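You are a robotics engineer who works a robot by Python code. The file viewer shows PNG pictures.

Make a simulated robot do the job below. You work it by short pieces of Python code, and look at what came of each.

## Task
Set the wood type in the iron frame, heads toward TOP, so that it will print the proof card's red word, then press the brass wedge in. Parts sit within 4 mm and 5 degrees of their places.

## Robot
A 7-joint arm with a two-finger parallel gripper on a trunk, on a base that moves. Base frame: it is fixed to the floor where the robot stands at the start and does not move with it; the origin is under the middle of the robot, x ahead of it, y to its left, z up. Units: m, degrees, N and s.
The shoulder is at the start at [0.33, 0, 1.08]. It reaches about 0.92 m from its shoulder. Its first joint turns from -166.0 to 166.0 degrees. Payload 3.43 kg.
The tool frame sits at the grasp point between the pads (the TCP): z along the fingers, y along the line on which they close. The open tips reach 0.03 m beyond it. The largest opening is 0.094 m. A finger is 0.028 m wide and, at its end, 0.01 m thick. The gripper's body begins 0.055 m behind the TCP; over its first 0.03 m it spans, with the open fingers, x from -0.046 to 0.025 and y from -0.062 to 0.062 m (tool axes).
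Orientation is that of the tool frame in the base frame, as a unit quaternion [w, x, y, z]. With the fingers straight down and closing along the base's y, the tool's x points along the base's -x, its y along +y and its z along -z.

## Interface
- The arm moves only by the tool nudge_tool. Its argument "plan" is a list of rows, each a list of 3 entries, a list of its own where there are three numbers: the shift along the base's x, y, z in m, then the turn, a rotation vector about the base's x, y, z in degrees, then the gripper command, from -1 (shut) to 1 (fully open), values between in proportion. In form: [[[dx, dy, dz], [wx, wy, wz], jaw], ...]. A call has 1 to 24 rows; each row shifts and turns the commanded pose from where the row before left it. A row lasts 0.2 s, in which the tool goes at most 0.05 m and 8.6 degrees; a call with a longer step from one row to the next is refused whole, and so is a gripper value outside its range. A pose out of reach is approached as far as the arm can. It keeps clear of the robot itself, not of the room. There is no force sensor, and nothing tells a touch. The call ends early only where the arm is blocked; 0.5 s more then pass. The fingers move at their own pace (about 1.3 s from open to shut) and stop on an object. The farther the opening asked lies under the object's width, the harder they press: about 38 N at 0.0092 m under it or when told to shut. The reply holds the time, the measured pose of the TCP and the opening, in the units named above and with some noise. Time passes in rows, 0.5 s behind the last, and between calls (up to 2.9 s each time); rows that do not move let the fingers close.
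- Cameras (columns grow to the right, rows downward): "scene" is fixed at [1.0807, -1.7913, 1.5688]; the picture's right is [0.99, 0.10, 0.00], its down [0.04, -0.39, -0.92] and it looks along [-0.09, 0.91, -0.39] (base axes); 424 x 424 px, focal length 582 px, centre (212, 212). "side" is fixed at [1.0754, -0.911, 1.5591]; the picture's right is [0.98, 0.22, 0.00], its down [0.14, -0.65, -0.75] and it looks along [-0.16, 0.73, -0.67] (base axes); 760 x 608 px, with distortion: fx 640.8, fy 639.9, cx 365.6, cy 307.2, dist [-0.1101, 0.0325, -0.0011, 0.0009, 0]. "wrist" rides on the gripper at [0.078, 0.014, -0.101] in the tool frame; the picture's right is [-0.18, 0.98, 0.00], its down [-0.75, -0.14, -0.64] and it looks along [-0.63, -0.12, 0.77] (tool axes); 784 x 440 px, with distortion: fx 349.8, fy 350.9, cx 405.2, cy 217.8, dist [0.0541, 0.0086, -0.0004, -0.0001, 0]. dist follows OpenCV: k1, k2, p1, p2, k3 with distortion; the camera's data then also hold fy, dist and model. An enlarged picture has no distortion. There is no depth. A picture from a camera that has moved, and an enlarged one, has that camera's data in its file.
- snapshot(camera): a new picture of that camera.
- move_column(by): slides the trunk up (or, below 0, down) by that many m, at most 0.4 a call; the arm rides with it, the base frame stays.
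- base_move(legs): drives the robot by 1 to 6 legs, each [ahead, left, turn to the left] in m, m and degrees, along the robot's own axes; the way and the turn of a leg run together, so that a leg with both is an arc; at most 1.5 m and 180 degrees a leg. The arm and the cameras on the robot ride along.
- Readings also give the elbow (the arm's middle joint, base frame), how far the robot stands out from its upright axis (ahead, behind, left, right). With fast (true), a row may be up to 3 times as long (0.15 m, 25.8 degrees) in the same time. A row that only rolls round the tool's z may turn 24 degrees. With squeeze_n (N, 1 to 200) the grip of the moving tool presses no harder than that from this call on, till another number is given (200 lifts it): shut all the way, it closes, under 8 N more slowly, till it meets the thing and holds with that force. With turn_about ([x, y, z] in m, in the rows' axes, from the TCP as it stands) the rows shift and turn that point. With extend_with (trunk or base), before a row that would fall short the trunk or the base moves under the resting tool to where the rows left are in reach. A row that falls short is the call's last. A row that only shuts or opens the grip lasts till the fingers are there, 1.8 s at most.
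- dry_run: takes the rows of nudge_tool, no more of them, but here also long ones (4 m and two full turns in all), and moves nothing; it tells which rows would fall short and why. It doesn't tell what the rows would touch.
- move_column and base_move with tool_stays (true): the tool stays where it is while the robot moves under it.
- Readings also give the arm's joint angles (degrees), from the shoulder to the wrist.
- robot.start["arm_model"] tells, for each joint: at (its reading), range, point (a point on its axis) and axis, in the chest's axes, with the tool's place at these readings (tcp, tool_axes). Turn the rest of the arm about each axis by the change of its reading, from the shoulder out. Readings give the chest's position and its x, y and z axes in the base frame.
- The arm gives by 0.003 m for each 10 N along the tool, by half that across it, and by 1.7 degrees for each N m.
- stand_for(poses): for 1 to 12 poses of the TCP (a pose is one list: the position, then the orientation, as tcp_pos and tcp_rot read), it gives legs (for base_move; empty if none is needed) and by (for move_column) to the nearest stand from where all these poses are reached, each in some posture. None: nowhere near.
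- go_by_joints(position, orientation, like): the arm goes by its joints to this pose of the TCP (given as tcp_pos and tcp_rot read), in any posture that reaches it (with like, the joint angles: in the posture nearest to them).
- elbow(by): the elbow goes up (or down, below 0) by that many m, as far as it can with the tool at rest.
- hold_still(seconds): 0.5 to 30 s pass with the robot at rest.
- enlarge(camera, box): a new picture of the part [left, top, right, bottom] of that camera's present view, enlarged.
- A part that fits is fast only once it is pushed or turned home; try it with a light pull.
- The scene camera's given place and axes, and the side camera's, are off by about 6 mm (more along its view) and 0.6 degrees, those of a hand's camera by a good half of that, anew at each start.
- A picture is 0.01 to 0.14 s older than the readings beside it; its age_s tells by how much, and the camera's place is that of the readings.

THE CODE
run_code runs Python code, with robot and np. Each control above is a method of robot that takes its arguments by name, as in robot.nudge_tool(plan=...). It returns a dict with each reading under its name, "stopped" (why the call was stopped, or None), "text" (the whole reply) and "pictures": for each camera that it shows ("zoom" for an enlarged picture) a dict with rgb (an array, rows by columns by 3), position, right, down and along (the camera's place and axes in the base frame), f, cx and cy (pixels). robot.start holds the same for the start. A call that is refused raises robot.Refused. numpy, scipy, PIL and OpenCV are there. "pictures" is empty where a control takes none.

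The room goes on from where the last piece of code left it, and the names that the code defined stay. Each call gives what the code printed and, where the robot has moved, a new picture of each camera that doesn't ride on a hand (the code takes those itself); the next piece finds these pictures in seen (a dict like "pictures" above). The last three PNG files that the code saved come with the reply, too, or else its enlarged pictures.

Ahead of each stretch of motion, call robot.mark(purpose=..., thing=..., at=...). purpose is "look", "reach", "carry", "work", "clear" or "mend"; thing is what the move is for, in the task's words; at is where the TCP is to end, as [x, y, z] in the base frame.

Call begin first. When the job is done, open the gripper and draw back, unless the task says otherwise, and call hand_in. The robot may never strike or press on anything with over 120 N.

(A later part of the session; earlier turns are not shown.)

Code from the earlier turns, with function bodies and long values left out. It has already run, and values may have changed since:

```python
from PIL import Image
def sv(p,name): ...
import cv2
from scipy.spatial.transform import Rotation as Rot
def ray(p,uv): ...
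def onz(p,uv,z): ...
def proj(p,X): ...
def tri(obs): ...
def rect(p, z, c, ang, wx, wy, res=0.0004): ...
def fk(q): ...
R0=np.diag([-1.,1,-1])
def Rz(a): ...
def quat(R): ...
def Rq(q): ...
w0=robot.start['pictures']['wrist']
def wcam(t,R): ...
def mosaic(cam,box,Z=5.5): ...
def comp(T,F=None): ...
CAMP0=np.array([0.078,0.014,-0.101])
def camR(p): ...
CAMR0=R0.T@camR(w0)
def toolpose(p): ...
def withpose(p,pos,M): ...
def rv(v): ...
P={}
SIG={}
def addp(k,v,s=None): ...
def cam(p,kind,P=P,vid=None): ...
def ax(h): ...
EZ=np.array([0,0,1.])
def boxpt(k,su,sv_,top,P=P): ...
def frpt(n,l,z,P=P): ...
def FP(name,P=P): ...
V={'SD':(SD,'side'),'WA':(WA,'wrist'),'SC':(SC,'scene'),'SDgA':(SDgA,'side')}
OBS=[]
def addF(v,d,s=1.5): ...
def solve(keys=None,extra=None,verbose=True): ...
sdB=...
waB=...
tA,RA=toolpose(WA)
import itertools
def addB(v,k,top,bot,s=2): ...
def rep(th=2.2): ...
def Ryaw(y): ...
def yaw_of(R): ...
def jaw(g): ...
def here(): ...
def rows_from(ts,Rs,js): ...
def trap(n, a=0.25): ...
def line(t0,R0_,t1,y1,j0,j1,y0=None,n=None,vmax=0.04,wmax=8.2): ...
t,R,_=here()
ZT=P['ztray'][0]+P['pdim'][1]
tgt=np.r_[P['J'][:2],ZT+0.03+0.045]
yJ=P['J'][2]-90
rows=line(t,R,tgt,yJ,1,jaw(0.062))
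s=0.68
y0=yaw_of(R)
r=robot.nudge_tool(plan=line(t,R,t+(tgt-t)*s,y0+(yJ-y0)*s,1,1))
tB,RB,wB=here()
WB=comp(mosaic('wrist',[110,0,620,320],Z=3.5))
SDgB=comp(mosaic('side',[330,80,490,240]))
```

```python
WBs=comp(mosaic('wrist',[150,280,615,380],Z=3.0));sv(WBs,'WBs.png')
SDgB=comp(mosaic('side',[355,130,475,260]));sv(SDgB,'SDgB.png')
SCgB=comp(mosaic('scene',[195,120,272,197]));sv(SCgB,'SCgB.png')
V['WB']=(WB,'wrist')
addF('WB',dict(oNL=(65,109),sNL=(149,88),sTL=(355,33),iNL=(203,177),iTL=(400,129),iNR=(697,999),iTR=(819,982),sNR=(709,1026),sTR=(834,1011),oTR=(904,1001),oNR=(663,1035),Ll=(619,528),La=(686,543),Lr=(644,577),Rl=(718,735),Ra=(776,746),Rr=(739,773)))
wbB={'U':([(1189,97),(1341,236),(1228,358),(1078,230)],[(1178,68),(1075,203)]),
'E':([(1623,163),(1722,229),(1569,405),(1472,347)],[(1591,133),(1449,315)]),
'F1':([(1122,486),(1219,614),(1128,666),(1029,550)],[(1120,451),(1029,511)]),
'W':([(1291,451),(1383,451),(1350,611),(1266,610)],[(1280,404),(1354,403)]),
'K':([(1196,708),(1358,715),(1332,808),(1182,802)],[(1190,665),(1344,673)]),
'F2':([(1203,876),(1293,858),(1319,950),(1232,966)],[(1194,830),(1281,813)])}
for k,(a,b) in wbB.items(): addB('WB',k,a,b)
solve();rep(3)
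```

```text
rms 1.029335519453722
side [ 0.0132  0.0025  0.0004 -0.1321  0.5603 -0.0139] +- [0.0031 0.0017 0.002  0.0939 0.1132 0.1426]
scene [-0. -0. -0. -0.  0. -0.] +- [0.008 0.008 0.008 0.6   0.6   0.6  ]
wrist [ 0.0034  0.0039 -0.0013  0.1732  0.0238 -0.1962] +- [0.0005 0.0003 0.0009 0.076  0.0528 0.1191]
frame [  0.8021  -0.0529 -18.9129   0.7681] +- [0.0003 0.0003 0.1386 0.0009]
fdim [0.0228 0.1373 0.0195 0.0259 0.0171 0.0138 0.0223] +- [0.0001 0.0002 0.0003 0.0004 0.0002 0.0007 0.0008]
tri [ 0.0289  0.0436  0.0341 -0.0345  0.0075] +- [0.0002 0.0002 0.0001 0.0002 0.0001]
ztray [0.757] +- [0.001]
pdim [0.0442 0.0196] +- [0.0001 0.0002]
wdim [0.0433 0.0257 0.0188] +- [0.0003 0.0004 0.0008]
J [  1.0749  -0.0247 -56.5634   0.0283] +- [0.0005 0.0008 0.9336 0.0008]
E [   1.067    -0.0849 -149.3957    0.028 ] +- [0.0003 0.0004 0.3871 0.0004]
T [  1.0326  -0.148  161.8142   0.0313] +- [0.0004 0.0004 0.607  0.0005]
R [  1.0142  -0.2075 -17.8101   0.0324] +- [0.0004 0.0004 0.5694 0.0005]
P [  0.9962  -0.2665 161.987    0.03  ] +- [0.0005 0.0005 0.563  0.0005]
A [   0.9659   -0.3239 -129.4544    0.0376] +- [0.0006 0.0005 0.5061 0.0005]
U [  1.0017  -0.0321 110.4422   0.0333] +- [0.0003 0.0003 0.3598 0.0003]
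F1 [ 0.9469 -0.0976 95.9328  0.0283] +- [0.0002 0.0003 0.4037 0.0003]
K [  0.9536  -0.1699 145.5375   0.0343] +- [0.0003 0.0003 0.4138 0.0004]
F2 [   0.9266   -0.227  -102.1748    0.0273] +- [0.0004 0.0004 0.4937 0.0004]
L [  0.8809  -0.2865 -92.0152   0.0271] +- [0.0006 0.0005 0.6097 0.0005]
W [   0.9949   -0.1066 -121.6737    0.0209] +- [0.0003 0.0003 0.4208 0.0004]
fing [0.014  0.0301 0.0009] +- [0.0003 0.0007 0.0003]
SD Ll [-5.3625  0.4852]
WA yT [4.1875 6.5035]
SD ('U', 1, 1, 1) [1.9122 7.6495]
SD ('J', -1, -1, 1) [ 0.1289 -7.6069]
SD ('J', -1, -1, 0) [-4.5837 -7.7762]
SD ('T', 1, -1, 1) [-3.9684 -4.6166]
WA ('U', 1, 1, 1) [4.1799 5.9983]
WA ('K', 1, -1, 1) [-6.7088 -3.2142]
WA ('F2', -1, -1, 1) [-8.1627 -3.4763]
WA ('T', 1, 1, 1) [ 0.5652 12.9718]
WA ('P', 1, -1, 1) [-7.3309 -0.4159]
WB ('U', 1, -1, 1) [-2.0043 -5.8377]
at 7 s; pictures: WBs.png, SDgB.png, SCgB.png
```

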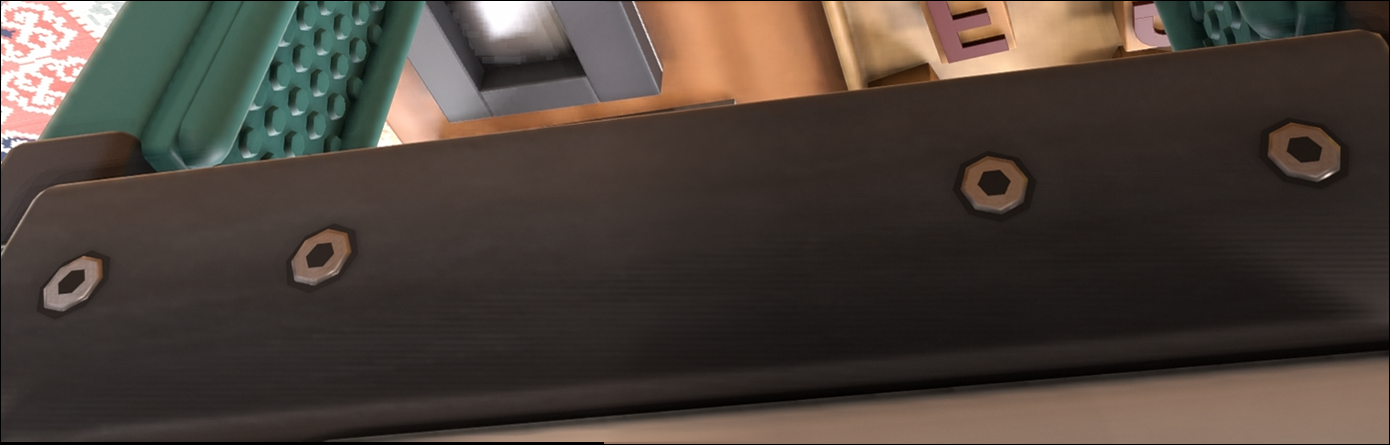

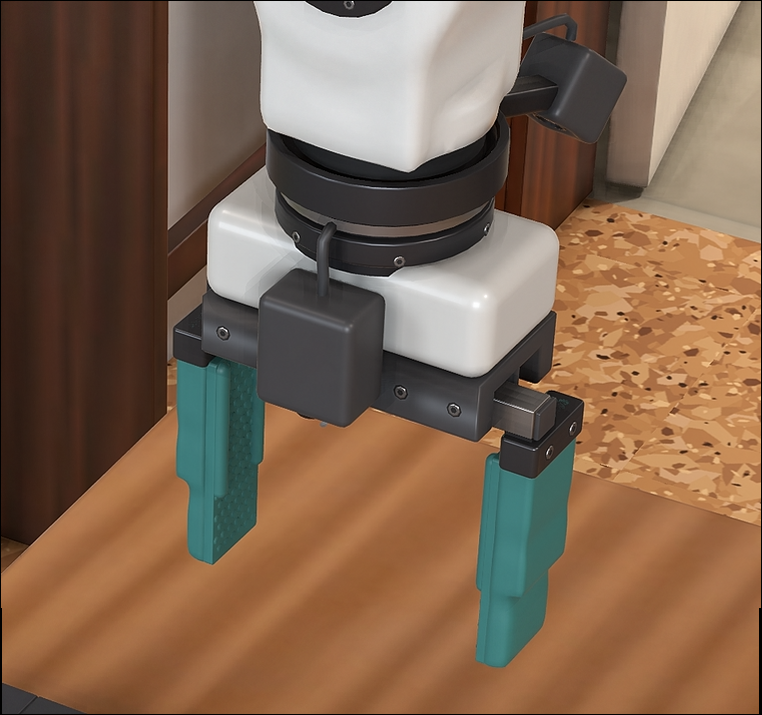

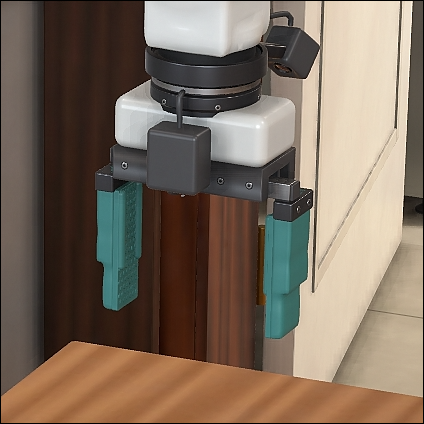

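```python
from scipy.ndimage import map_coordinates, gaussian_filter
PCS=['J','U','L','K','A','F1','F2','E','T','R','P','W']
RAILS=['rN','rT','rL','rR']
SG=np.array([(a,b,c) for a in(1,-1) for b in(1,-1) for c in(1,-1)])
EDG=[(i,j) for i in range(8) for j in range(i+1,8) if np.sum(SG[i]!=SG[j])==1]
addp('rho',[0.0005,0.0005,0.0005],0.0003)
def boxdef(k,P=P):
    # centre, axes (columns), half sizes, taper of the half width at the bottom, radius
    if k in RAILS:
        a,b,r1,r2,e,d,yl=P['fdim'];u,v=ax(P['frame'][2])
        n,l,hn,hl={'rN':(-a-r1/2,0,r1/2,b+e),'rT':(a+r2/2,0,r2/2,b+e),'rL':(0,b+e/2,a,e/2),'rR':(0,-b-e/2,a,e/2)}[k]
        return frpt(n,l,-d/2,P),np.array([u,v,EZ]).T,np.array([hn,hl,d/2]),0,P['rho'][1]
    base=k.split('@')[0]
    L,H=P['wdim'][:2] if base=='W' else P['pdim'][:2];wd=P[base][3]
    tp=(wd-P['wdim'][2])/2 if base=='W' else 0;rho=P['rho'][2 if base=='W' else 0]
    if '@' in k: # free pose: centre and rotation vector after a yaw
        q=P[k];return q[:3],rv([q[4],q[5],0])@Rz(q[3]),np.array([L/2,wd/2,H/2]),tp,rho
    x,y,h,_=P[k]
    return np.array([x,y,P['ztray'][0]+H/2]),Rz(h),np.array([L/2,wd/2,H/2]),tp,rho
def edge_pts(bd,ei,s,cp):
    c,A,h,tp,rho=bd
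    C=SG*h;C=C.copy();C[:,1]-=SG[:,1]*tp*(SG[:,2]<0)
    E=np.array(EDG)[ei];i,j=E[:,0],E[:,1]
    p=C[i]+(C[j]-C[i])*s[:,None];nn=(SG[i]+SG[j])/2;d=np.abs(SG[i]-SG[j])/2
    view=(cp-c)@A-p;fac=((nn*view)>0).sum(1)
    m=np.cross(d,view);m/=np.linalg.norm(m,axis=1,keepdims=True);m*=np.sign((m*nn).sum(1))[:,None]
    m=np.where((fac==2)[:,None],nn/np.sqrt(2),m)
    return c+(p-rho*nn+rho*m)@A.T,fac,d@A.T
def hidden(X,cp,bds):
    hid=np.zeros(len(X),bool)
    for c,A,h,tp,rho in bds:
        o=(X-c)@A;d=(cp-X)@A;d/=np.linalg.norm(d,axis=1,keepdims=True)
        t1=(-h-o)/d;t2=(h-o)/d;tn=np.minimum(t1,t2).max(1);tf=np.maximum(t1,t2).min(1)
        hid|=(tf>tn)&(tf>0.002)
    return hid
def gripmask(p,kind):
    im=p['rgb'].astype(int);m=((im[...,1]>im[...,0]+12)&(im[...,2]>im[...,0]+6))|(im.sum(2)<6)
    m=cv2.morphologyEx(m.astype(np.uint8),cv2.MORPH_OPEN,np.ones((3,3),np.uint8))
    if kind=='wrist':
        H,W=m.shape;u,v=np.meshgrid(np.arange(W),np.arange(H))
        a=(np.array([140,596])-w0['cx'])/w0['f'];b=(np.array([321,267])-w0['cy'])/w0['fy']
        x=(u-p['cx'])/p['f'];y=(v-p['cy'])/p['f'];m|=(y>b[0]+(x-a[0])*(b[1]-b[0])/(a[1]-a[0])-0.015).astype(np.uint8)
    return cv2.dilate(m,np.ones((17,17),np.uint8))>0
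EOB={};_C={}
def find_edges(v,keys,occ,rad=0.0009,bottom=True,draw=None,mingrad=2.0):
    p,kind=V[v];c=cam(p,kind,vid=v);cp=c['position']
    if v not in _C: _C[v]=(gaussian_filter(np.log(p['rgb'].astype(np.float32)+12)*60,(0.7,0.7,0)),gripmask(p,kind))
    im,mask=_C[v];H,W=mask.shape;out={}
    for k in keys:
        bd=boxdef(k);ei=[];s=[]
        for e,(i,j) in enumerate(EDG):
            if SG[i,2]<0 and SG[j,2]<0 and (not bottom or k in RAILS): continue
            Ln=2*bd[2][np.argmax(np.abs(SG[i]-SG[j]))];n=max(2,int(Ln/0.005))
            ss=np.linspace(0.003/Ln+0.03,1-0.003/Ln-0.03,n);ei+=[e]*n;s+=list(ss)
        ei=np.array(ei);s=np.array(s);X,fac,D=edge_pts(bd,ei,s,cp)
        ok=(fac>0)&~hidden(X,cp,[(b[0],b[1],b[2]+0.0004,0,0) for b in [boxdef(o) for o in occ if o!=k]])&((X-cp)@c['along']>0.02)
        q=proj(c,X);q2=proj(c,X+D*0.001);rec=[]
        for a in np.where(ok)[0]:
            tdir=q2[a]-q[a];ppm=c['f']/((X[a]-cp)@c['along']);tl=np.linalg.norm(tdir)
            if tl<0.25*ppm*0.001: continue
            tdir/=tl;nd=np.array([-tdir[1],tdir[0]]);rr=max(2.5,rad*ppm)
            if not(rr+6<q[a,0]<W-rr-6 and rr+6<q[a,1]<H-rr-6) or mask[int(q[a,1]),int(q[a,0])]: continue
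            o=np.arange(-rr-1,rr+1.01,0.25);al=np.linspace(-1.6,1.6,9)*tl
            pts=q[a]+o[:,None,None]*nd+al[None,:,None]*tdir
            pr=np.stack([map_coordinates(im[...,ch],[pts[...,1],pts[...,0]],order=1,mode='nearest').mean(1) for ch in range(3)],1)
            g=np.linalg.norm(pr[4:]-pr[:-4],axis=1);oo=o[2:-2];b=np.argmax(g*np.exp(-0.5*(oo/(1.3*rr))**2))
            while 0<b<len(g)-1 and max(g[b-1],g[b+1])>g[b]: b+=1 if g[b+1]>g[b-1] else -1
            if b in(0,len(g)-1) or g[b]<mingrad: continue
            i,j=EDG[ei[a]];low=SG[i,2]<0 and SG[j,2]<0
            sg=np.hypot(0.7,ppm*0.00015)*(2 if low else 1)*(1.5 if fac[a]==2 else 1)
            rec.append((ei[a],s[a],*(q[a]+oo[b]*nd),*nd,sg))
        if rec: out[k]=np.array(rec)
    EOB[v]=out
    if draw: show(v,keys,draw)
    return sum(len(x) for x in out.values())
def show(v,keys,name,crop=None,scale=1):
    p,kind=V[v];c=cam(p,kind,vid=v);im=cv2.resize(p['rgb'].astype(np.uint8),None,fx=scale,fy=scale,interpolation=cv2.INTER_CUBIC)
    S=lambda x:tuple(np.clip(((np.asarray(x)+0.5)*scale-0.5)*16,-1e6,1e6).astype(int).tolist())
    for k in keys:
        bd=boxdef(k)
        for e in range(12):
            X,fac,_=edge_pts(bd,np.array([e,e]),np.array([0.,1]),c['position'])
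            if fac[0]>0 and ((X-c['position'])@c['along']).min()>0.02: q=proj(c,X);cv2.line(im,S(q[0]),S(q[1]),(0,255,255),1,cv2.LINE_AA,4)
        for o in EOB.get(v,{}).get(k,[]): cv2.circle(im,S(o[2:4]),24,(255,0,255),-1,cv2.LINE_AA,4)
    if crop: im=im[int(crop[1]*scale):int(crop[3]*scale),int(crop[0]*scale):int(crop[2]*scale)]
    Image.fromarray(im).save(name)
def eres(Q,views=None):
    out=[np.zeros(0)];bds={}
    for v in (views or EOB):
        c=cam(*V[v],P=Q,vid=v)
        for k,o in EOB[v].items():
            if k not in bds: bds[k]=boxdef(k,Q)
            X,_,_=edge_pts(bds[k],o[:,0].astype(int),o[:,1],c['position'])
            out.append(((proj(c,X)-o[:,2:4])*o[:,4:6]).sum(1)/o[:,6])
    return np.concatenate(out)
# hand-picked corners now count little; screws as marks on the tool
OBS[:]=[(o[0],o[1],o[2],o[3]*(3 if (isinstance(o[4],tuple) or o[4][0] in 'oisfy' and o[4]!='fing') else 1),o[4]) for o in OBS if o[4]!='fing']
addp('toff',np.zeros(6),[.0005]*3+[.08]*3);addp('screw',[0.022,0.024,0.045,-0.062],0.01)
def toolpt(tR,x,P=P,vid=None):
    t,R=tR
    if vid and vid in P: t=t+P[vid][:3];R=rv(P[vid][3:])@R
    return t+R@(P['toff'][:3]+rv(P['toff'][3:])@np.array(x))
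def addS(v,tR,lst,s=0.8):
    for uv,sx,iy in lst: OBS.append((v,(lambda P,sx=sx,iy=iy:toolpt(tR,[sx*P['screw'][0],np.sign(iy)*P['screw'][abs(iy)],P['screw'][3]],P)),np.array(uv,float),s,'screw'))
def addT(v,tR,lst,gap,s):
    for uv,sx,sy in lst: OBS.append((v,(lambda P,sx=sx,sy=sy:toolpt(tR,[sx*P['fing'][0],sy*(gap/2+P['fing'][2]),P['fing'][1]],P)),np.array(uv,float),s,'fing'))
V.update(WBs=(WBs,'wrist'),SDgB=(SDgB,'side'),SCgB=(SCgB,'scene'))
addS('WBs',(tB,RB),[((71.5,281.5),1,-2),((320,255.5),1,-1),((994,183),1,1),((1304,150),1,2)],1.2)
addS('SDgA',(tA,RA),[((327,268.5),-1,-2),((377,251.5),-1,-1),((539,194.5),-1,2)])
addS('SDgB',(tB,RB),[((222.5,332),-1,-2),((400.5,392),-1,1),((454,410),-1,2)])
addT('WA',(tA,RA),[((158,872),1,-1),((283,1140),-1,-1),((1408,655),1,1),((1407,980),-1,1)],0.0942,6)
addT('SDgA',(tA,RA),[((562,481),-1,1),((501,457),1,1),((317,581),-1,-1)],0.0942,3)
addT('SDgB',(tB,RB),[((212,564),-1,-1),((256,524),1,-1),((477,660),-1,1)],0.0942,3)
solve(verbose=False)
for it,rad in enumerate((0.0012,0.0007)):
    for v in ('SD','WA','WB'): print(v,find_edges(v,PCS+RAILS,PCS+RAILS,rad=rad))
    solve(extra=eres,verbose=it==1)
rep(2.5)
show('WB',PCS+RAILS,'o1.png');show('SD',PCS+RAILS,'o2.png')
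```

```text
SD 884
WA 830
WB 577
SD 920
WA 861
WB 602
rms 0.7347682891663594
side [ 0.0063 -0.0001  0.0012 -0.1082  0.357  -0.3283] +- [0.0014 0.0006 0.001  0.0203 0.0232 0.096 ]
scene [ 0. -0. -0.  0. -0.  0.] +- [0.008 0.008 0.008 0.6   0.6   0.6  ]
wrist [ 0.0029  0.0044 -0.0011  0.0943  0.0987  0.0509] +- [0.0003 0.0004 0.0009 0.0205 0.0183 0.0948]
frame [  0.802   -0.0524 -19.1529   0.7669] +- [0.0001 0.0001 0.0961 0.0009]
fdim [0.0231 0.1373 0.0197 0.0258 0.0179 0.0142 0.0218] +- [0.     0.0001 0.0001 0.0001 0.0001 0.0016 0.0014]
tri [ 0.0291  0.0438  0.0341 -0.0346  0.0075] +- [0.0001 0.0001 0.0001 0.0001 0.0001]
ztray [0.7557] +- [0.0009]
pdim [0.0448 0.0203] +- [0.0001 0.0001]
wdim [0.0437 0.0264 0.02  ] +- [0.0001 0.0001 0.0002]
J [  1.0749  -0.024  -56.747    0.0276] +- [0.0002 0.0004 0.3393 0.0002]
E [   1.0672   -0.0855 -150.1759    0.0286] +- [0.0002 0.0004 0.1906 0.0001]
T [  1.0324  -0.149  162.5722   0.0318] +- [0.0001 0.0003 0.1991 0.0001]
R [  1.0138  -0.2083 -17.2922   0.0326] +- [0.0002 0.0003 0.2128 0.0001]
P [  0.9951  -0.2676 162.5647   0.0307] +- [0.0003 0.0003 0.1993 0.0001]
A [   0.9648   -0.3245 -129.8533    0.0379] +- [0.0003 0.0002 0.2116 0.0001]
U [  1.0021  -0.0323 110.1395   0.0338] +- [0.0002 0.0003 0.1658 0.0001]
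F1 [ 0.9468 -0.098  95.3226  0.0288] +- [0.0001 0.0002 0.1608 0.0001]
K [  0.9532  -0.1703 145.1112   0.0346] +- [0.0001 0.0002 0.1721 0.0001]
F2 [   0.9257   -0.2273 -102.2254    0.0284] +- [0.0002 0.0002 0.1829 0.0001]
L [  0.8798  -0.287  -92.5276   0.0278] +- [0.0003 0.0001 0.2011 0.0001]
W [   0.9949   -0.1072 -121.9925    0.0217] +- [0.0001 0.0003 0.1895 0.0001]
fing [0.0138 0.0301 0.0009] +- [0.0002 0.0007 0.0002]
rho [0.0003 0.0005 0.0004] +- [0.0001 0.0001 0.0002]
toff [ 0.0001  0.0003  0.     -0.0181 -0.003  -0.0252] +- [0.0002 0.0003 0.0005 0.0534 0.068  0.0743]
screw [ 0.0244  0.0217  0.0395 -0.0642] +- [0.0002 0.0001 0.0001 0.0008]
SD Ll [-5.9709  1.0779]
WA ('T', 1, 1, 1) [-2.0381 15.0629]
at 7 s; pictures: o1.png, o2.png
```

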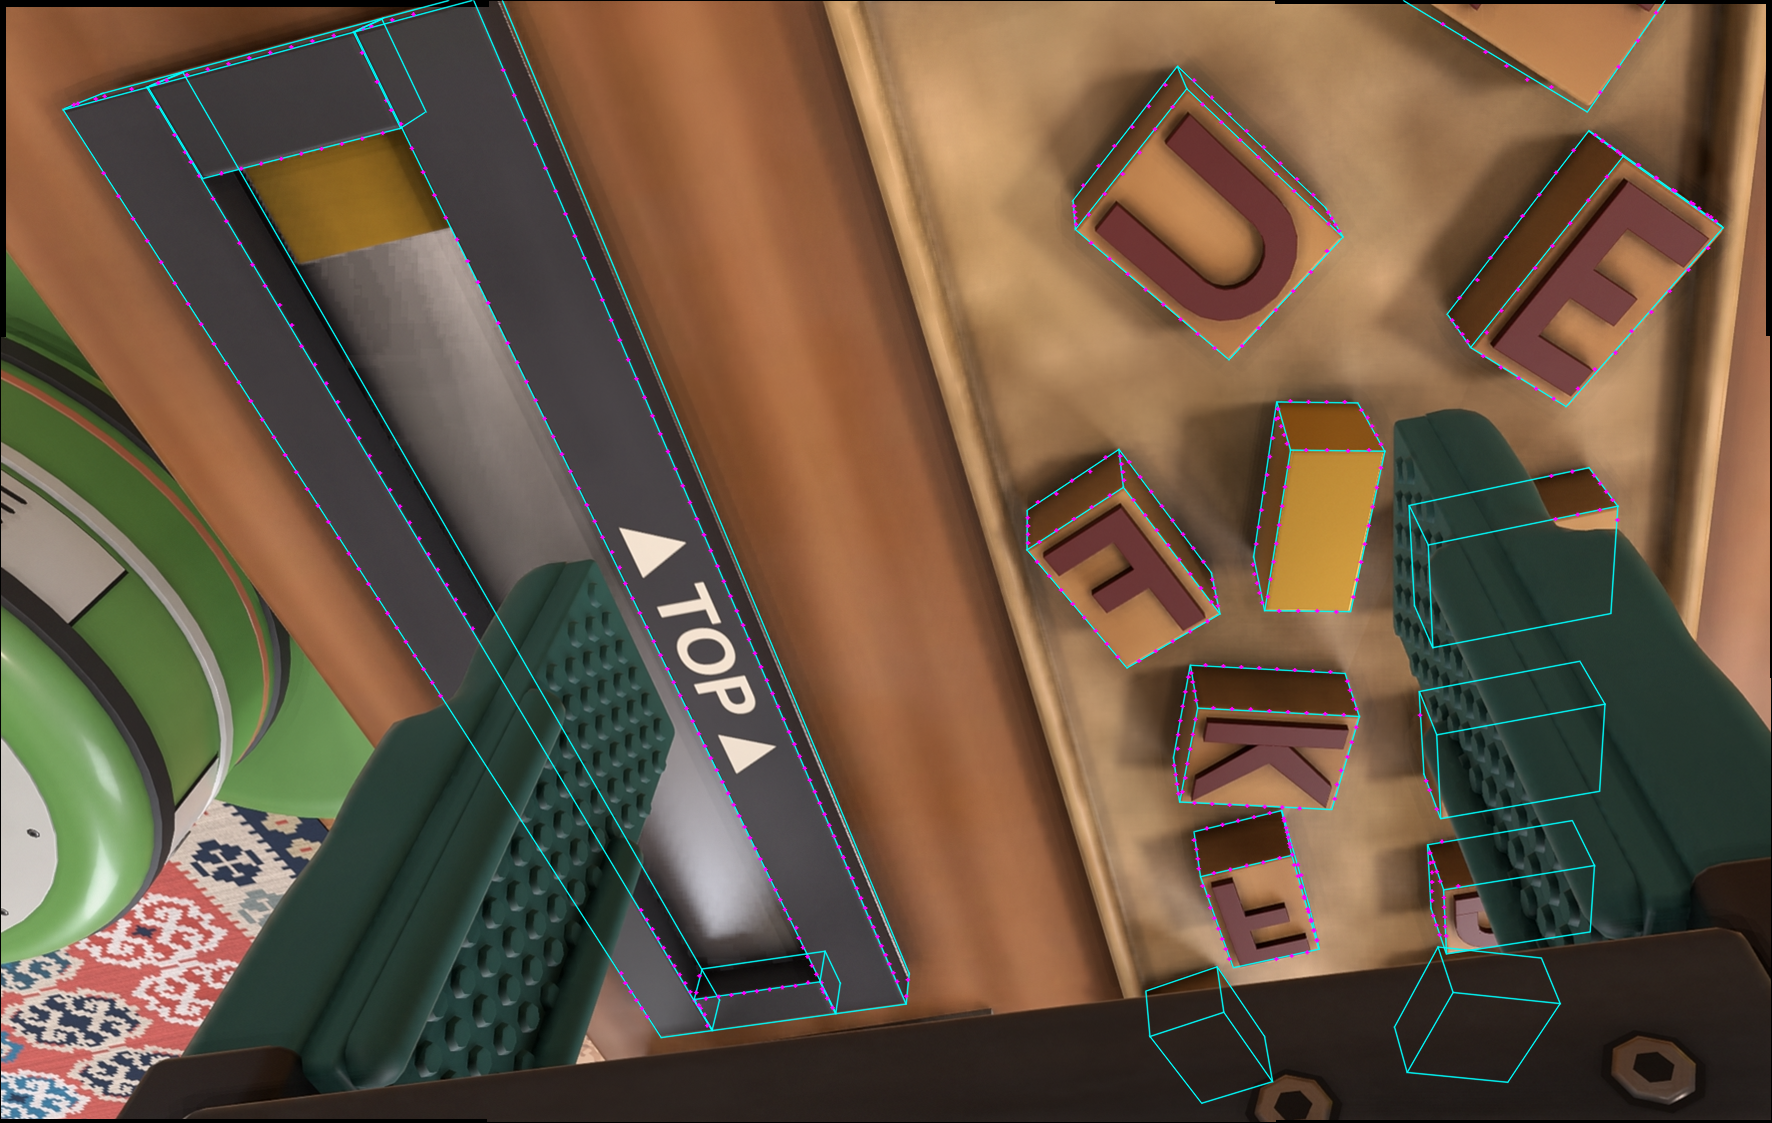

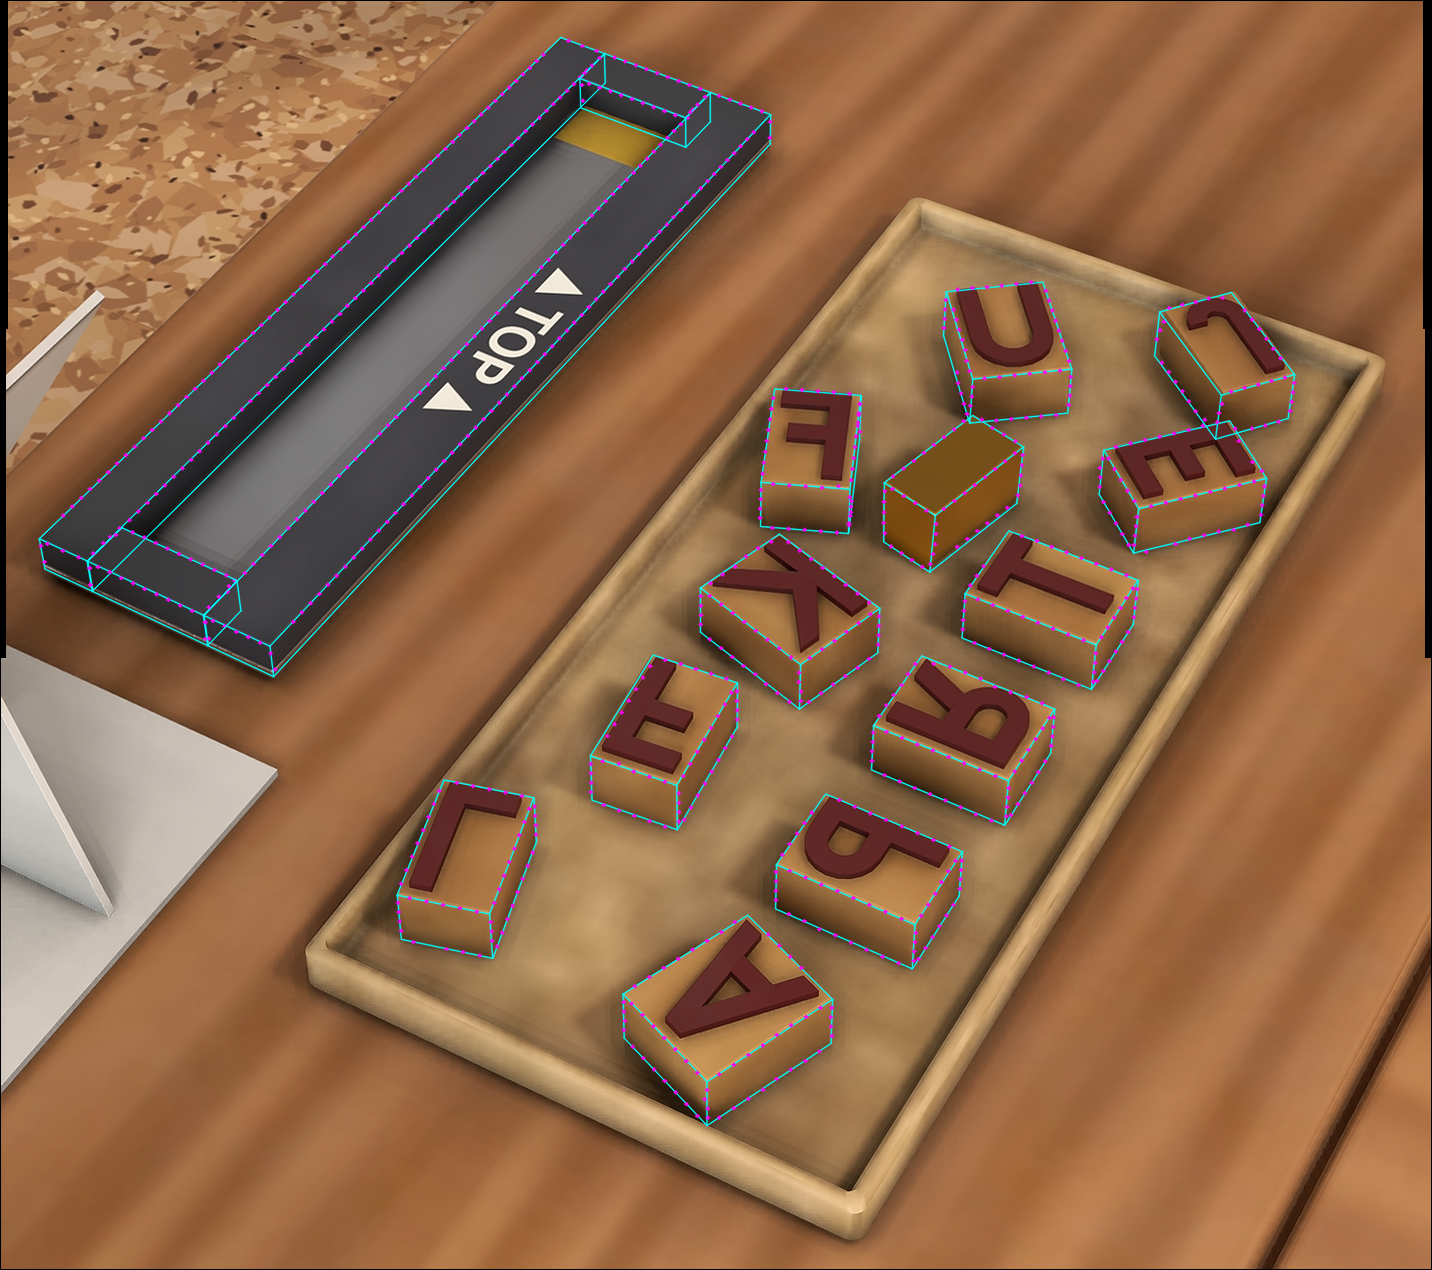

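```python
def rectpts(c,h,u0,u1,hw,n=25):
    u,v=ax(h);a=np.linspace(0,1,n)
    L=[(u0+(u1-u0)*a,np.full(n,s*hw)) for s in(1,-1)]+[(np.full(n,x),-hw+2*hw*a) for x in(u0,u1)]
    return np.vstack([np.array(c)[:2]+x[:,None]*u[:2]+y[:,None]*v[:2] for x,y in L])
def boxdist(pts,k):
    c,A,h,_,_=boxdef(k);q=np.abs((pts-c[:2])@A[:2,:2])-h[:2]
    return (np.linalg.norm(np.maximum(q,0),axis=1)+np.minimum(q.max(1),0)).min()
left=list(PCS)
for k in ['J','U','L','K','A','F2','F1','E','W']:
    left.remove(k);o=[]
    for g in (0.054,0.058):
        pts=np.vstack([rectpts(P[k],P[k][2],s*g/2,s*(g/2+0.011),0.014) for s in(1,-1)])
        o.append(min((round(boxdist(pts,m)*1000,1),m) for m in left))
    print(k,o)
def toF(X):
    x,y,h,zt=P['frame'];u,v=ax(h);d=np.asarray(X,float).reshape(-1,3)-[x,y,zt];return np.c_[d@u,d@v,d[:,2]].squeeze()
for a in ([(cam(*V['SD'],vid='SD'),(555,138)),(cam(*V['WB'],vid='WB'),(298,264))],):
    X,e=tri(a);print('yellow corner',toF(X),e)
for d in (0.011,0.012,0.013):
    zf=P['frame'][3]-d
    print(d,toF(onz(cam(*V['SD']and V['SD']),[(555,138),(632,166),(585,106)],zf)).tolist())
    print(d,toF(onz(cam(*V['WB']),[(298,264),(450,228)],zf)).tolist())
    print(d,toF(onz(cam(*V['WA']),[(1242,345),(1192,176),(1286,133),(1333,306),(358,752)],zf)).tolist())
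```

```text
J [(np.float64(2.9), 'E'), (np.float64(2.9), 'E')]
U [(np.float64(11.2), 'W'), (np.float64(9.9), 'W')]
L [(np.float64(12.2), 'F2'), (np.float64(11.7), 'F2')]
K [(np.float64(7.1), 'R'), (np.float64(5.1), 'R')]
A [(np.float64(7.5), 'P'), (np.float64(5.6), 'P')]
F2 [(np.float64(38.6), 'P'), (np.float64(38.6), 'P')]
F1 [(np.float64(11.5), 'W'), (np.float64(12.1), 'W')]
E [(np.float64(11.8), 'W'), (np.float64(9.9), 'W')]
W [(np.float64(19.1), 'T'), (np.float64(19.6), 'T')]
yellow corner [-0.0202  0.115  -0.0117] [0.00047986247604391084, 0.00047986247604402734]
0.011 [[-0.01913997498707335, 0.11401618101135776, -0.01100000000000001], [0.013970626738116134, 0.11466788763313804, -0.01100000000000001], [-0.019853645050679398, 0.13584964611774472, -0.01100000000000001]]
0.011 [[-0.020340054777346298, 0.11503096842924573, -0.01100000000000001], [0.0176721049847443, 0.11492911172275525, -0.01100000000000001]]
0.011 [[0.020232040009797305, 0.11460824715590133, -0.01100000000000012], [-0.019957160535550373, 0.11506056750999069, -0.01100000000000001], [-0.019548703482870376, 0.13690302799869325, -0.01100000000000001], [0.020700697324991486, 0.1367226760797685, -0.01100000000000012], [0.022077098058737355, -0.13706808784133906, -0.01100000000000001]]
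0.012 [[-0.01984247980859695, 0.1150522710286836, -0.01200000000000001], [0.01330928413452855, 0.11570478783477335, -0.01200000000000001], [-0.020557037087812632, 0.13691287891720638, -0.01200000000000001]]
0.012 [[-0.020972881084473902, 0.11483181855876984, -0.01200000000000001], [0.01717040666283853, 0.11472961048406485, -0.01200000000000001]]
0.012 [[0.02058399202867141, 0.11467139305203612, -0.01200000000000001], [-0.019687950707051115, 0.11512464465074697, -0.01200000000000001], [-0.01927865271623968, 0.1370120747581403, -0.01200000000000001], [0.021053614223292712, 0.13683135152770387, -0.01200000000000001], [0.022432848713619953, -0.1375230973436854, -0.01200000000000001]]
0.013 [[-0.020544984630120788, 0.11608836104600945, -0.013000000000000012], [0.012647941530940829, 0.11674168803640872, -0.013000000000000012], [-0.021260429124945898, 0.1379761117166678, -0.013000000000000012]]
0.013 [[-0.021605707391601614, 0.11463266868829387, -0.013000000000000012], [0.01666870834093275, 0.11453010924537448, -0.013000000000000012]]
0.013 [[0.02093594404754573, 0.11473453894817098, -0.013000000000000012], [-0.019418740878551864, 0.11518872179150325, -0.013000000000000012], [-0.019008601949608878, 0.13712112151758746, -0.013000000000000012], [0.02140653112159394, 0.13694002697563923, -0.0129999999999999], [0.022788599368502416, -0.13797810684603176, -0.013000000000000012]]
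at 7 s; pictures: none, as the robot has not moved
```

```python
P['fdim'][5]=0.012;SIG['fdim']=(P['fdim'].copy(),np.array([1,1,1,1,1,0.0002,1.]))
def ztop(k): return P['ztray'][0]+(P['wdim'][1] if k=='W' else P['pdim'][1])
def tc_for(X,yaw): return np.array(X)-Ryaw(yaw)@P['toff'][:3]
t,R,_=here();yJ=P['J'][2]-90
tgt=tc_for(np.r_[P['J'][:2],ztop('J')+0.03+0.02],yJ)
r=robot.nudge_tool(plan=line(t,R,tgt,yJ,1,jaw(0.056),vmax=0.035));print(r['text'])
tC,RC,wC=here();print(tC,yaw_of(RC),'aim',tgt,yJ,RC[:,2])
WC=comp(mosaic('wrist',[230,20,600,300],Z=3.0));V['WC']=(WC,'wrist')
SDgC=comp(mosaic('side',[420,195,535,345]));V['SDgC']=(SDgC,'side')
print(find_edges('WC',PCS,PCS,rad=0.001));show('WC',PCS,'o1.png');sv(SDgC,'o2.png')
```

```text
time: 9.1
tcp_pos: [1.0732, -0.0241, 0.8256]
tcp_rot: [0.002, 0.959, 0.284, 0.001]
finger_gap: 0.0554
joint angles: [-76.4, 72.4, 90.5, 47.7, -77.3, -77.7, 141.0]
elbow: [0.7581, 0.0377, 1.1064]
joints allow a turn about the tool's z of: [30.0, -310.0]
trunk travel left (down, up): [-0.412, 0.198]
robot x, y, heading: [0.1946, 0.0046, -32.9]
stands out: [0.816, 0.45, 0.564, 0.332]
chest position: [0.4734, -0.1775, 1.2207]
chest axes: [[0.8364, -0.5481, -0.0002], [0.5481, 0.8364, -0.0002], [0.0002, 0.0, 1.0]]
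[ 1.0742 -0.0241  0.8266] -146.85776910325905 aim [ 1.0747 -0.0237  0.826 ] -146.74704308575247 [ 0.0015 -0.0069 -1.    ]
115
at 9 s; pictures: scene, side, o1.png, o2.png
```

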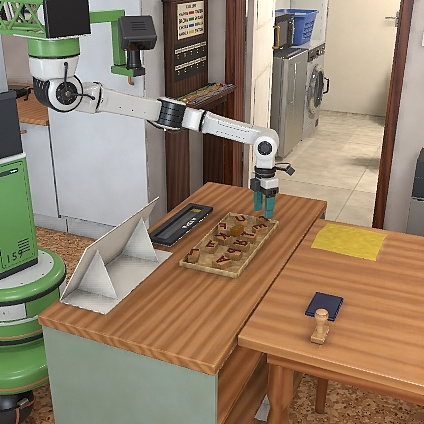

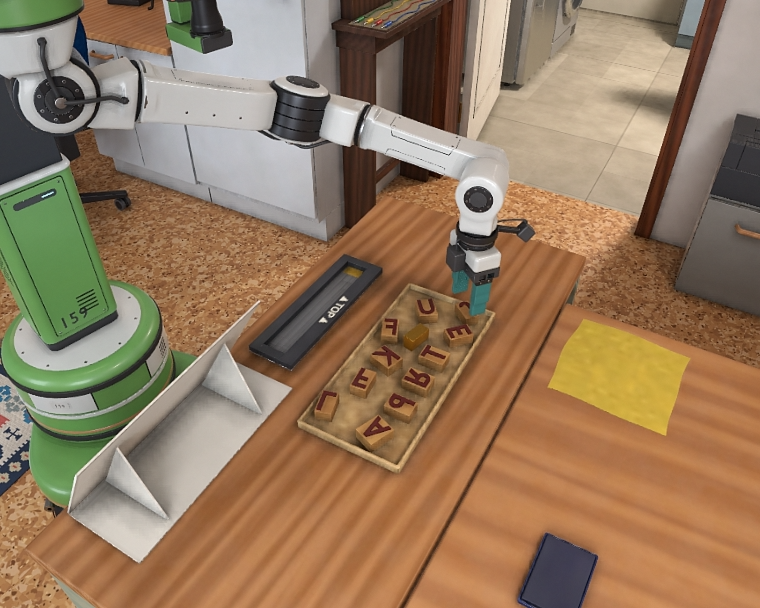

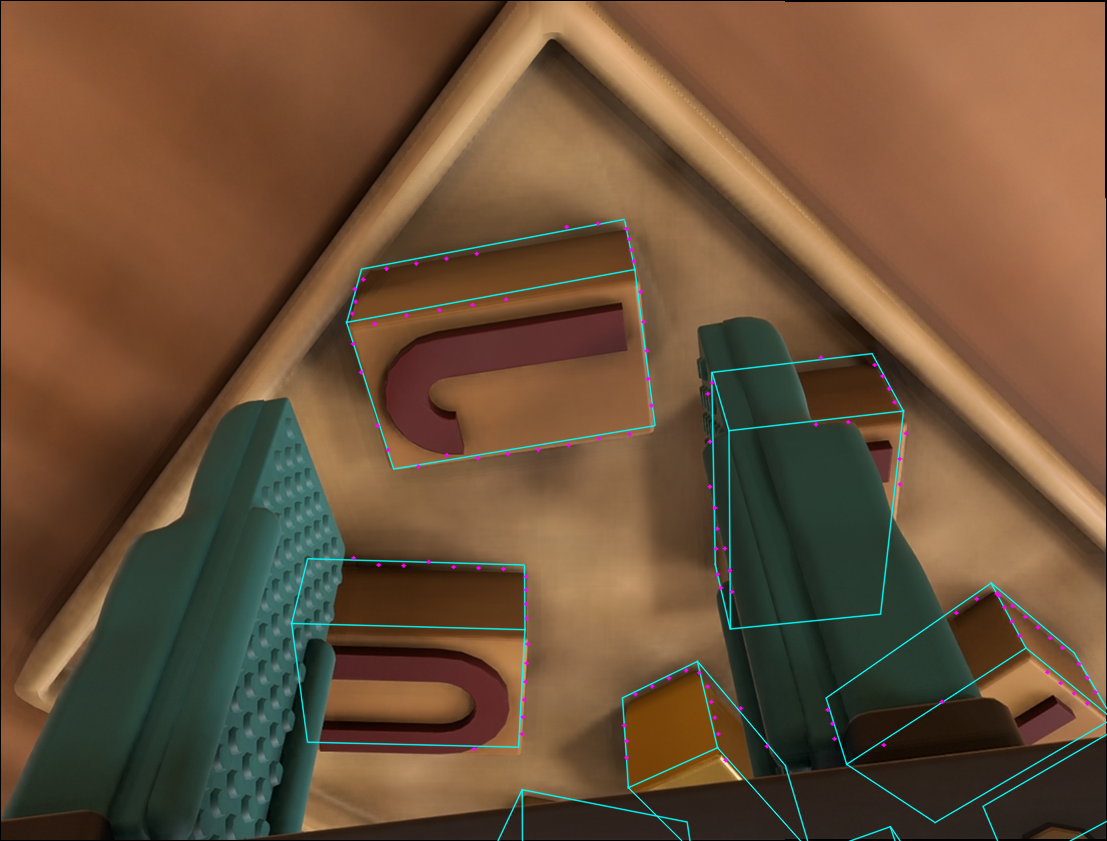

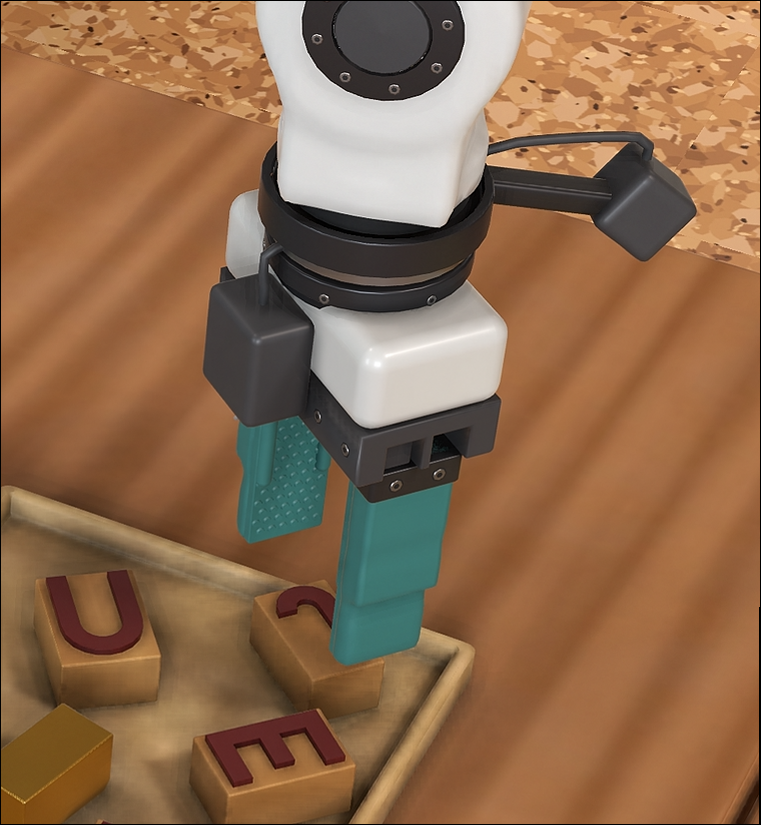

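```python
t,R,p=here();print(t-tC,Rot.from_matrix(R@RC.T).as_rotvec(degrees=True),p['age_s'])
def gripmask(p,kind):
    im=cv2.GaussianBlur(p['rgb'].astype(np.float32),(0,0),1.5);m=((im[...,1]>im[...,0]*1.12+1)&(im[...,2]>im[...,0]*0.95))|(im.sum(2)<6)
    m=cv2.morphologyEx(m.astype(np.uint8),cv2.MORPH_OPEN,np.ones((3,3),np.uint8))
    if kind=='wrist':
        H,W=m.shape;u,v=np.meshgrid(np.arange(W),np.arange(H))
        a=(np.array([140,596])-w0['cx'])/w0['f'];b=(np.array([321,267])-w0['cy'])/w0['fy']
        x=(u-p['cx'])/p['f'];y=(v-p['cy'])/p['f'];m|=(y>b[0]+(x-a[0])*(b[1]-b[0])/(a[1]-a[0])-0.05).astype(np.uint8)
    return cv2.dilate(m,np.ones((21,21),np.uint8))>0
_C.clear()
WC2=comp(mosaic('wrist',[230,20,600,300],Z=3.0))
d=cv2.phaseCorrelate(WC['rgb'][50:450,300:700,0].astype(np.float32),WC2['rgb'][50:450,300:700,0].astype(np.float32));print(d)
addS('SDgC',(tC,RC),[((317.5,415),-1,1),((345,449.5),-1,2)],1.0)
addT('SDgC',(tC,RC),[((248,544),-1,-1),((321,527),1,-1)],0.0554,3)
addT('WC',(tC,RC),[((288,398),1,-1),((345,551),-1,-1),((698,326),1,1)],0.0554,4)
for it,rad in enumerate((0.0016,0.0008,0.0007)):
    print(find_edges('WC',['J','U','W','E'],PCS,rad=rad,mingrad=1.2))
    if it:
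        for v in ('SD','WA','WB'): find_edges(v,PCS+RAILS,PCS+RAILS,rad=rad)
    solve(extra=eres,verbose=it==2)
rep(2.5);show('WC',['J','U','W','E'],'o1.png')
for v in EOB: print(v,np.sqrt(np.mean(eres(P,[v])**2)))
```

```text
[0. 0. 0.] [0. 0. 0.] 0.048
((0.01413173613062213, 0.014468201618342391), 0.994535196685791)
81
76
73
rms 0.715401578539085
side [ 0.0058  0.0024 -0.0002 -0.1089  0.3164 -0.2761] +- [0.0007 0.0004 0.001  0.0206 0.0225 0.0409]
scene [-0. -0. -0. -0.  0.  0.] +- [0.008 0.008 0.008 0.6   0.6   0.6  ]
wrist [ 0.0024  0.0037 -0.001   0.0411  0.1091  0.001 ] +- [0.0002 0.0002 0.0009 0.0196 0.0205 0.0403]
frame [  0.8021  -0.0525 -19.1085   0.7675] +- [0.0001 0.0001 0.0418 0.0009]
fdim [0.0231 0.1369 0.0197 0.0258 0.0179 0.012  0.0221] +- [0.     0.0001 0.0001 0.0001 0.0001 0.0002 0.0014]
tri [ 0.029   0.0437  0.034  -0.0345  0.0075] +- [0.0001 0.0001 0.0001 0.0001 0.0001]
ztray [0.7564] +- [0.0009]
pdim [0.0448 0.0205] +- [0.0001 0.0001]
wdim [0.0435 0.0264 0.0197] +- [0.0001 0.0001 0.0002]
J [  1.0739  -0.024  -57.2553   0.027 ] +- [0.0002 0.0002 0.1951 0.0001]
E [   1.0666   -0.0853 -150.0314    0.0287] +- [0.0001 0.0002 0.1561 0.0001]
T [  1.0319  -0.1487 162.6624   0.0318] +- [0.0001 0.0002 0.1783 0.0001]
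R [  1.0134  -0.2079 -17.1113   0.0326] +- [0.0001 0.0002 0.1951 0.0001]
P [  0.9948  -0.267  162.6398   0.0307] +- [0.0001 0.0002 0.1854 0.0001]
A [   0.9647   -0.3238 -129.701     0.0379] +- [0.0001 0.0002 0.1898 0.0001]
U [  1.0016  -0.0324 110.189    0.0337] +- [0.0001 0.0001 0.1286 0.0001]
F1 [ 0.9465 -0.0979 95.3708  0.0288] +- [0.0001 0.0001 0.138  0.0001]
K [  0.9529  -0.17   145.0666   0.0346] +- [0.0001 0.0001 0.1484 0.0001]
F2 [   0.9255   -0.2269 -101.7373    0.0288] +- [0.0001 0.0001 0.162  0.0001]
L [  0.8798  -0.2865 -92.4695   0.0279] +- [0.0001 0.0001 0.1809 0.0001]
W [   0.9945   -0.107  -122.2789    0.0217] +- [0.0001 0.0001 0.1617 0.0001]
fing [0.0138 0.03   0.0008] +- [0.0002 0.0007 0.0002]
rho [0.0005 0.0005 0.0004] +- [0.0001 0.0001 0.0002]
toff [-0.0001 -0.0003 -0.     -0.0748  0.0174 -0.0852] +- [0.0002 0.0002 0.0005 0.0553 0.0669 0.0734]
screw [ 0.0241  0.0217  0.0395 -0.064 ] +- [0.0002 0.0001 0.0001 0.0008]
SD Ll [-5.8683  1.0707]
WA ('T', 1, 1, 1) [-2.2815 15.0727]
SDgA screw [-1.8607 -2.1751]
SDgA screw [-2.0919 -2.582 ]
SDgA screw [-0.5196 -2.7924]
SDgC screw [-2.8076  1.4434]
SDgC screw [-2.7335  0.6361]
SD 0.682997533262836
WA 0.6449447810319489
WB 0.8085815882001125
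WC 1.2592727629859013
at 9 s; pictures: o1.png
```

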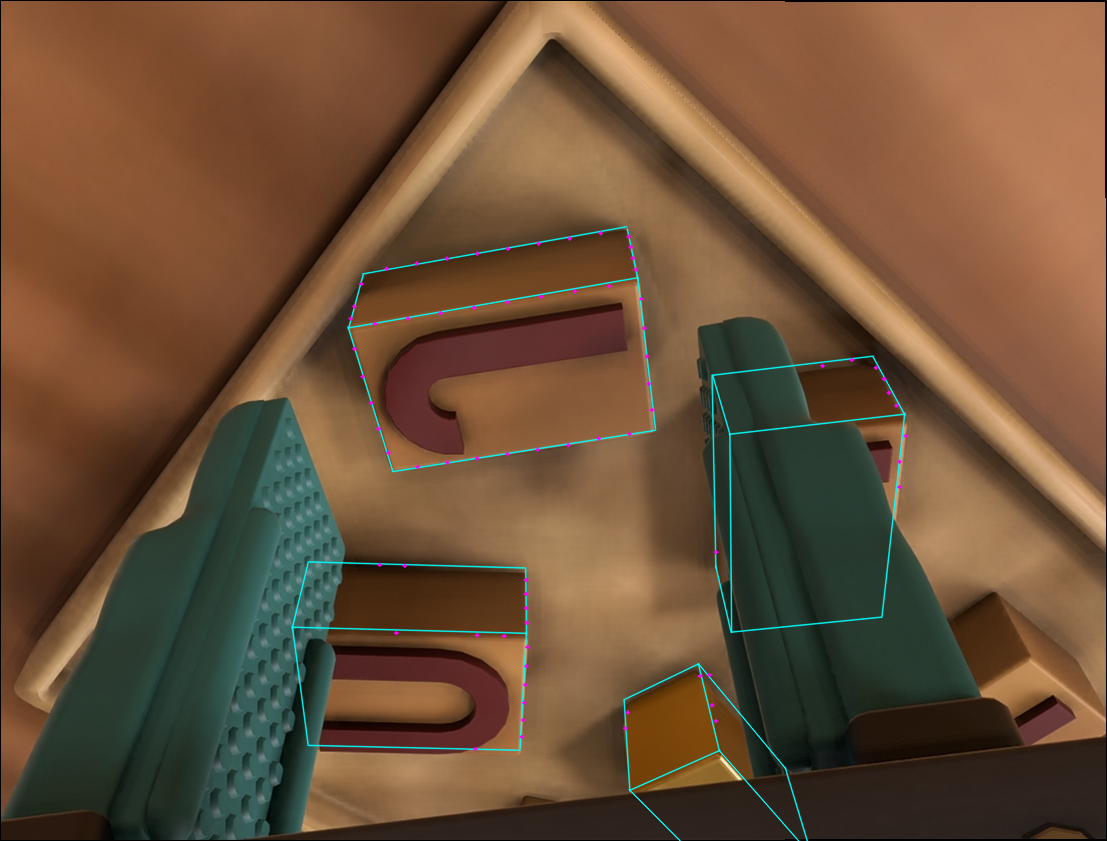

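```python
HP={}
def hpose(name,views):
    addp(name,np.zeros(6),[.0006]*3+[.08]*3)
    for v in views: HP[v]=name
def cam(p,kind,P=P,vid=None):
    d=P[kind]
    if kind=='wrist':
        t,R=toolpose(p)
        if vid in HP: e=P[HP[vid]];t=t+e[:3];R=rv(e[3:])@R
        return withpose(p,t+R@(CAMP0+d[:3]),R@rv(d[3:])@CAMR0)
    return withpose(p,p['position']+d[:3],rv(d[3:])@camR(p))
def toolpt(tR,x,P=P,vid=None):
    t,R=tR
    if vid in HP: e=P[HP[vid]];t=t+e[:3];R=rv(e[3:])@R
    return t+R@(P['toff'][:3]+rv(P['toff'][3:])@np.array(x))
def addS(v,tR,lst,s=0.8):
    for uv,sx,iy in lst: OBS.append((v,(lambda P,sx=sx,iy=iy:toolpt(tR,[sx*P['screw'][0],np.sign(iy)*P['screw'][abs(iy)],P['screw'][3]],P,v)),np.array(uv,float),s,'screw'))
def addT(v,tR,lst,gap,s):
    for uv,sx,sy in lst: OBS.append((v,(lambda P,sx=sx,sy=sy:toolpt(tR,[sx*P['fing'][0],sy*(gap/2+P['fing'][2]),P['fing'][1]],P,v)),np.array(uv,float),s,'fing'))
OBS[:]=[o for o in OBS if o[4] not in('fing','screw') and not isinstance(o[4],tuple) and not (o[0]=='SD' and o[4]=='Ll')]
hpose('pA',['WA','SDgA']);hpose('pB',['WB','WBs','SDgB','SCgB']);hpose('pC',['WC','SDgC'])
addS('WBs',(tB,RB),[((71.5,281.5),1,-2),((320,255.5),1,-1),((994,183),1,1),((1304,150),1,2)],1.2)
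addS('SDgA',(tA,RA),[((327,268.5),-1,-2),((377,251.5),-1,-1),((539,194.5),-1,2)],0.6)
addS('SDgB',(tB,RB),[((222.5,332),-1,-2),((400.5,392),-1,1),((454,410),-1,2)],0.6)
addS('SDgC',(tC,RC),[((317.5,415),-1,1),((345,449.5),-1,2)],0.8)
addT('WA',(tA,RA),[((158,872),1,-1),((283,1140),-1,-1),((1408,655),1,1),((1407,980),-1,1)],0.0942,6)
addT('SDgA',(tA,RA),[((562,481),-1,1),((501,457),1,1),((317,581),-1,-1)],0.0942,3)
addT('SDgB',(tB,RB),[((212,564),-1,-1),((256,524),1,-1),((477,660),-1,1)],0.0942,3)
addT('SDgC',(tC,RC),[((248,544),-1,-1),((321,527),1,-1)],0.0554,3)
addT('WC',(tC,RC),[((288,398),1,-1),((345,551),-1,-1),((698,326),1,1)],0.0554,4)
solve(extra=eres,verbose=False)
find_edges('WC',['J','U','W','E'],PCS,rad=0.0007,mingrad=1.2)
for v in ('SD','WA','WB'): find_edges(v,PCS+RAILS,PCS+RAILS,rad=0.0007)
solve(extra=eres);rep(2)
for v in EOB: print(v,np.sqrt(np.mean(eres(P,[v])**2)))
```

```text
rms 0.6642298313671191
side [ 0.0051  0.001  -0.0005 -0.0831  0.3923 -0.3668] +- [0.0016 0.0018 0.0016 0.0203 0.0251 0.1034]
scene [ 0.  0. -0.  0. -0.  0.] +- [0.008 0.008 0.008 0.6   0.6   0.6  ]
wrist [ 0.0027  0.0041 -0.0007  0.129  -0.0011  0.0939] +- [0.0005 0.0005 0.0009 0.0518 0.0568 0.0968]
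frame [  0.8016  -0.0528 -19.201    0.7677] +- [0.0005 0.0005 0.1037 0.001 ]
fdim [0.0231 0.1369 0.0197 0.0258 0.0179 0.012  0.0221] +- [0.0001 0.0003 0.0001 0.0001 0.0001 0.0002 0.0014]
tri [ 0.029   0.0437  0.0339 -0.0345  0.0075] +- [0.0001 0.0002 0.0001 0.0001 0.0001]
ztray [0.7562] +- [0.001]
pdim [0.0448 0.0205] +- [0.0001 0.0001]
wdim [0.0436 0.0265 0.0197] +- [0.0001 0.0001 0.0002]
J [  1.0739  -0.0242 -57.2293   0.027 ] +- [0.0006 0.0005 0.2289 0.0001]
E [   1.0661   -0.0859 -150.0259    0.0288] +- [0.0006 0.0005 0.1896 0.0001]
T [  1.0313  -0.1493 162.5258   0.0318] +- [0.0005 0.0005 0.2033 0.0001]
R [  1.0127  -0.2085 -17.1325   0.0326] +- [0.0006 0.0006 0.2161 0.0001]
P [  0.994   -0.2677 162.5321   0.0307] +- [0.0006 0.0006 0.2096 0.0001]
A [   0.9638   -0.3244 -129.8314    0.0379] +- [0.0007 0.0007 0.2123 0.0002]
U [  1.0012  -0.0328 110.1555   0.0338] +- [0.0005 0.0005 0.1631 0.0001]
F1 [ 0.946  -0.0984 95.2927  0.0288] +- [0.0005 0.0004 0.1664 0.0001]
K [  0.9523  -0.1706 144.9853   0.0346] +- [0.0005 0.0005 0.1775 0.0001]
F2 [   0.9247   -0.2275 -101.8551    0.0288] +- [0.0005 0.0006 0.1904 0.0001]
L [  0.879   -0.2869 -92.6212   0.0279] +- [0.0006 0.0006 0.2057 0.0001]
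W [   0.994    -0.1076 -122.3911    0.0217] +- [0.0005 0.0005 0.1967 0.0002]
fing [0.0138 0.03   0.0008] +- [0.0002 0.0007 0.0002]
rho [0.0005 0.0005 0.0005] +- [0.0001 0.0001 0.0002]
toff [-0.     -0.0001  0.     -0.0062 -0.0043 -0.013 ] +- [0.0004 0.0004 0.0005 0.058  0.0675 0.0742]
screw [ 0.0242  0.0217  0.0395 -0.0639] +- [0.0001 0.0001 0.0001 0.0008]
pA [ 0.      0.0001 -0.0002  0.0671  0.0919 -0.0177] +- [0.0005 0.0005 0.0005 0.0556 0.059  0.0519]
pB [-0.0003 -0.0001  0.     -0.0503 -0.0084  0.0417] +- [0.0004 0.0004 0.0004 0.0568 0.0505 0.0521]
pC [ 0.0003  0.      0.0001 -0.0045  0.0836 -0.0172] +- [0.0005 0.0005 0.0005 0.0709 0.0751 0.0644]
SD La [-1.0198  1.5973]
SD Rr [0.2696 1.7842]
SD Ra [-0.4224  2.0987]
WB Ll [ 1.3152 -1.2832]
WB Rl [ 1.052  -1.5162]
SD 0.6366399675381589
WA 0.5887351194165169
WB 0.7845168607407377
WC 0.9601429887276904
at 9 s; pictures: none, as the robot has not moved
```

```python
GD=0.007
def grasp(k,yaw,g=0.056,sq=18,depth=None):
    t,R,_=here();y0=yaw_of(R);y0+=360*round((yaw-y0)/360)
    tgt=tc_for(np.r_[P[k][:2],ztop(k)+0.03-(depth or GD)],yaw)
    rows=line(t,R,tgt,yaw,jaw(g),jaw(g),y0=y0,n=3)+[[[0,0,0],[0,0,0],jaw(g)],[[0,0,0],[0,0,0],-1]]
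    r=robot.nudge_tool(plan=rows,squeeze_n=sq)
    t,R,p=here();print('grasp',k,'err mm',(t-tgt)*1000,'yaw err',(yaw_of(R)-yaw+180)%360-180,'z axis',R[:,2],'gap',r['finger_gap'],r['stopped'],r['joint angles'])
    return r
r=grasp('J',P['J'][2]-90)
WD=comp(mosaic('wrist',[270,80,540,290],Z=3.0));sv(WD,'o1.png')
SDD=comp(mosaic('side',[410,250,530,350]));sv(SDD,'o2.png')
```

```text
grasp J err mm [0.6163 0.3057 1.0582] yaw err 0.42356011616118394 z axis [ 0.0025  0.0045 -1.    ] gap 0.0443 None [-74.9, 71.6, 92.9, 44.6, -78.5, -74.9, 141.9]
at 12 s; pictures: scene, side, o1.png, o2.png
```

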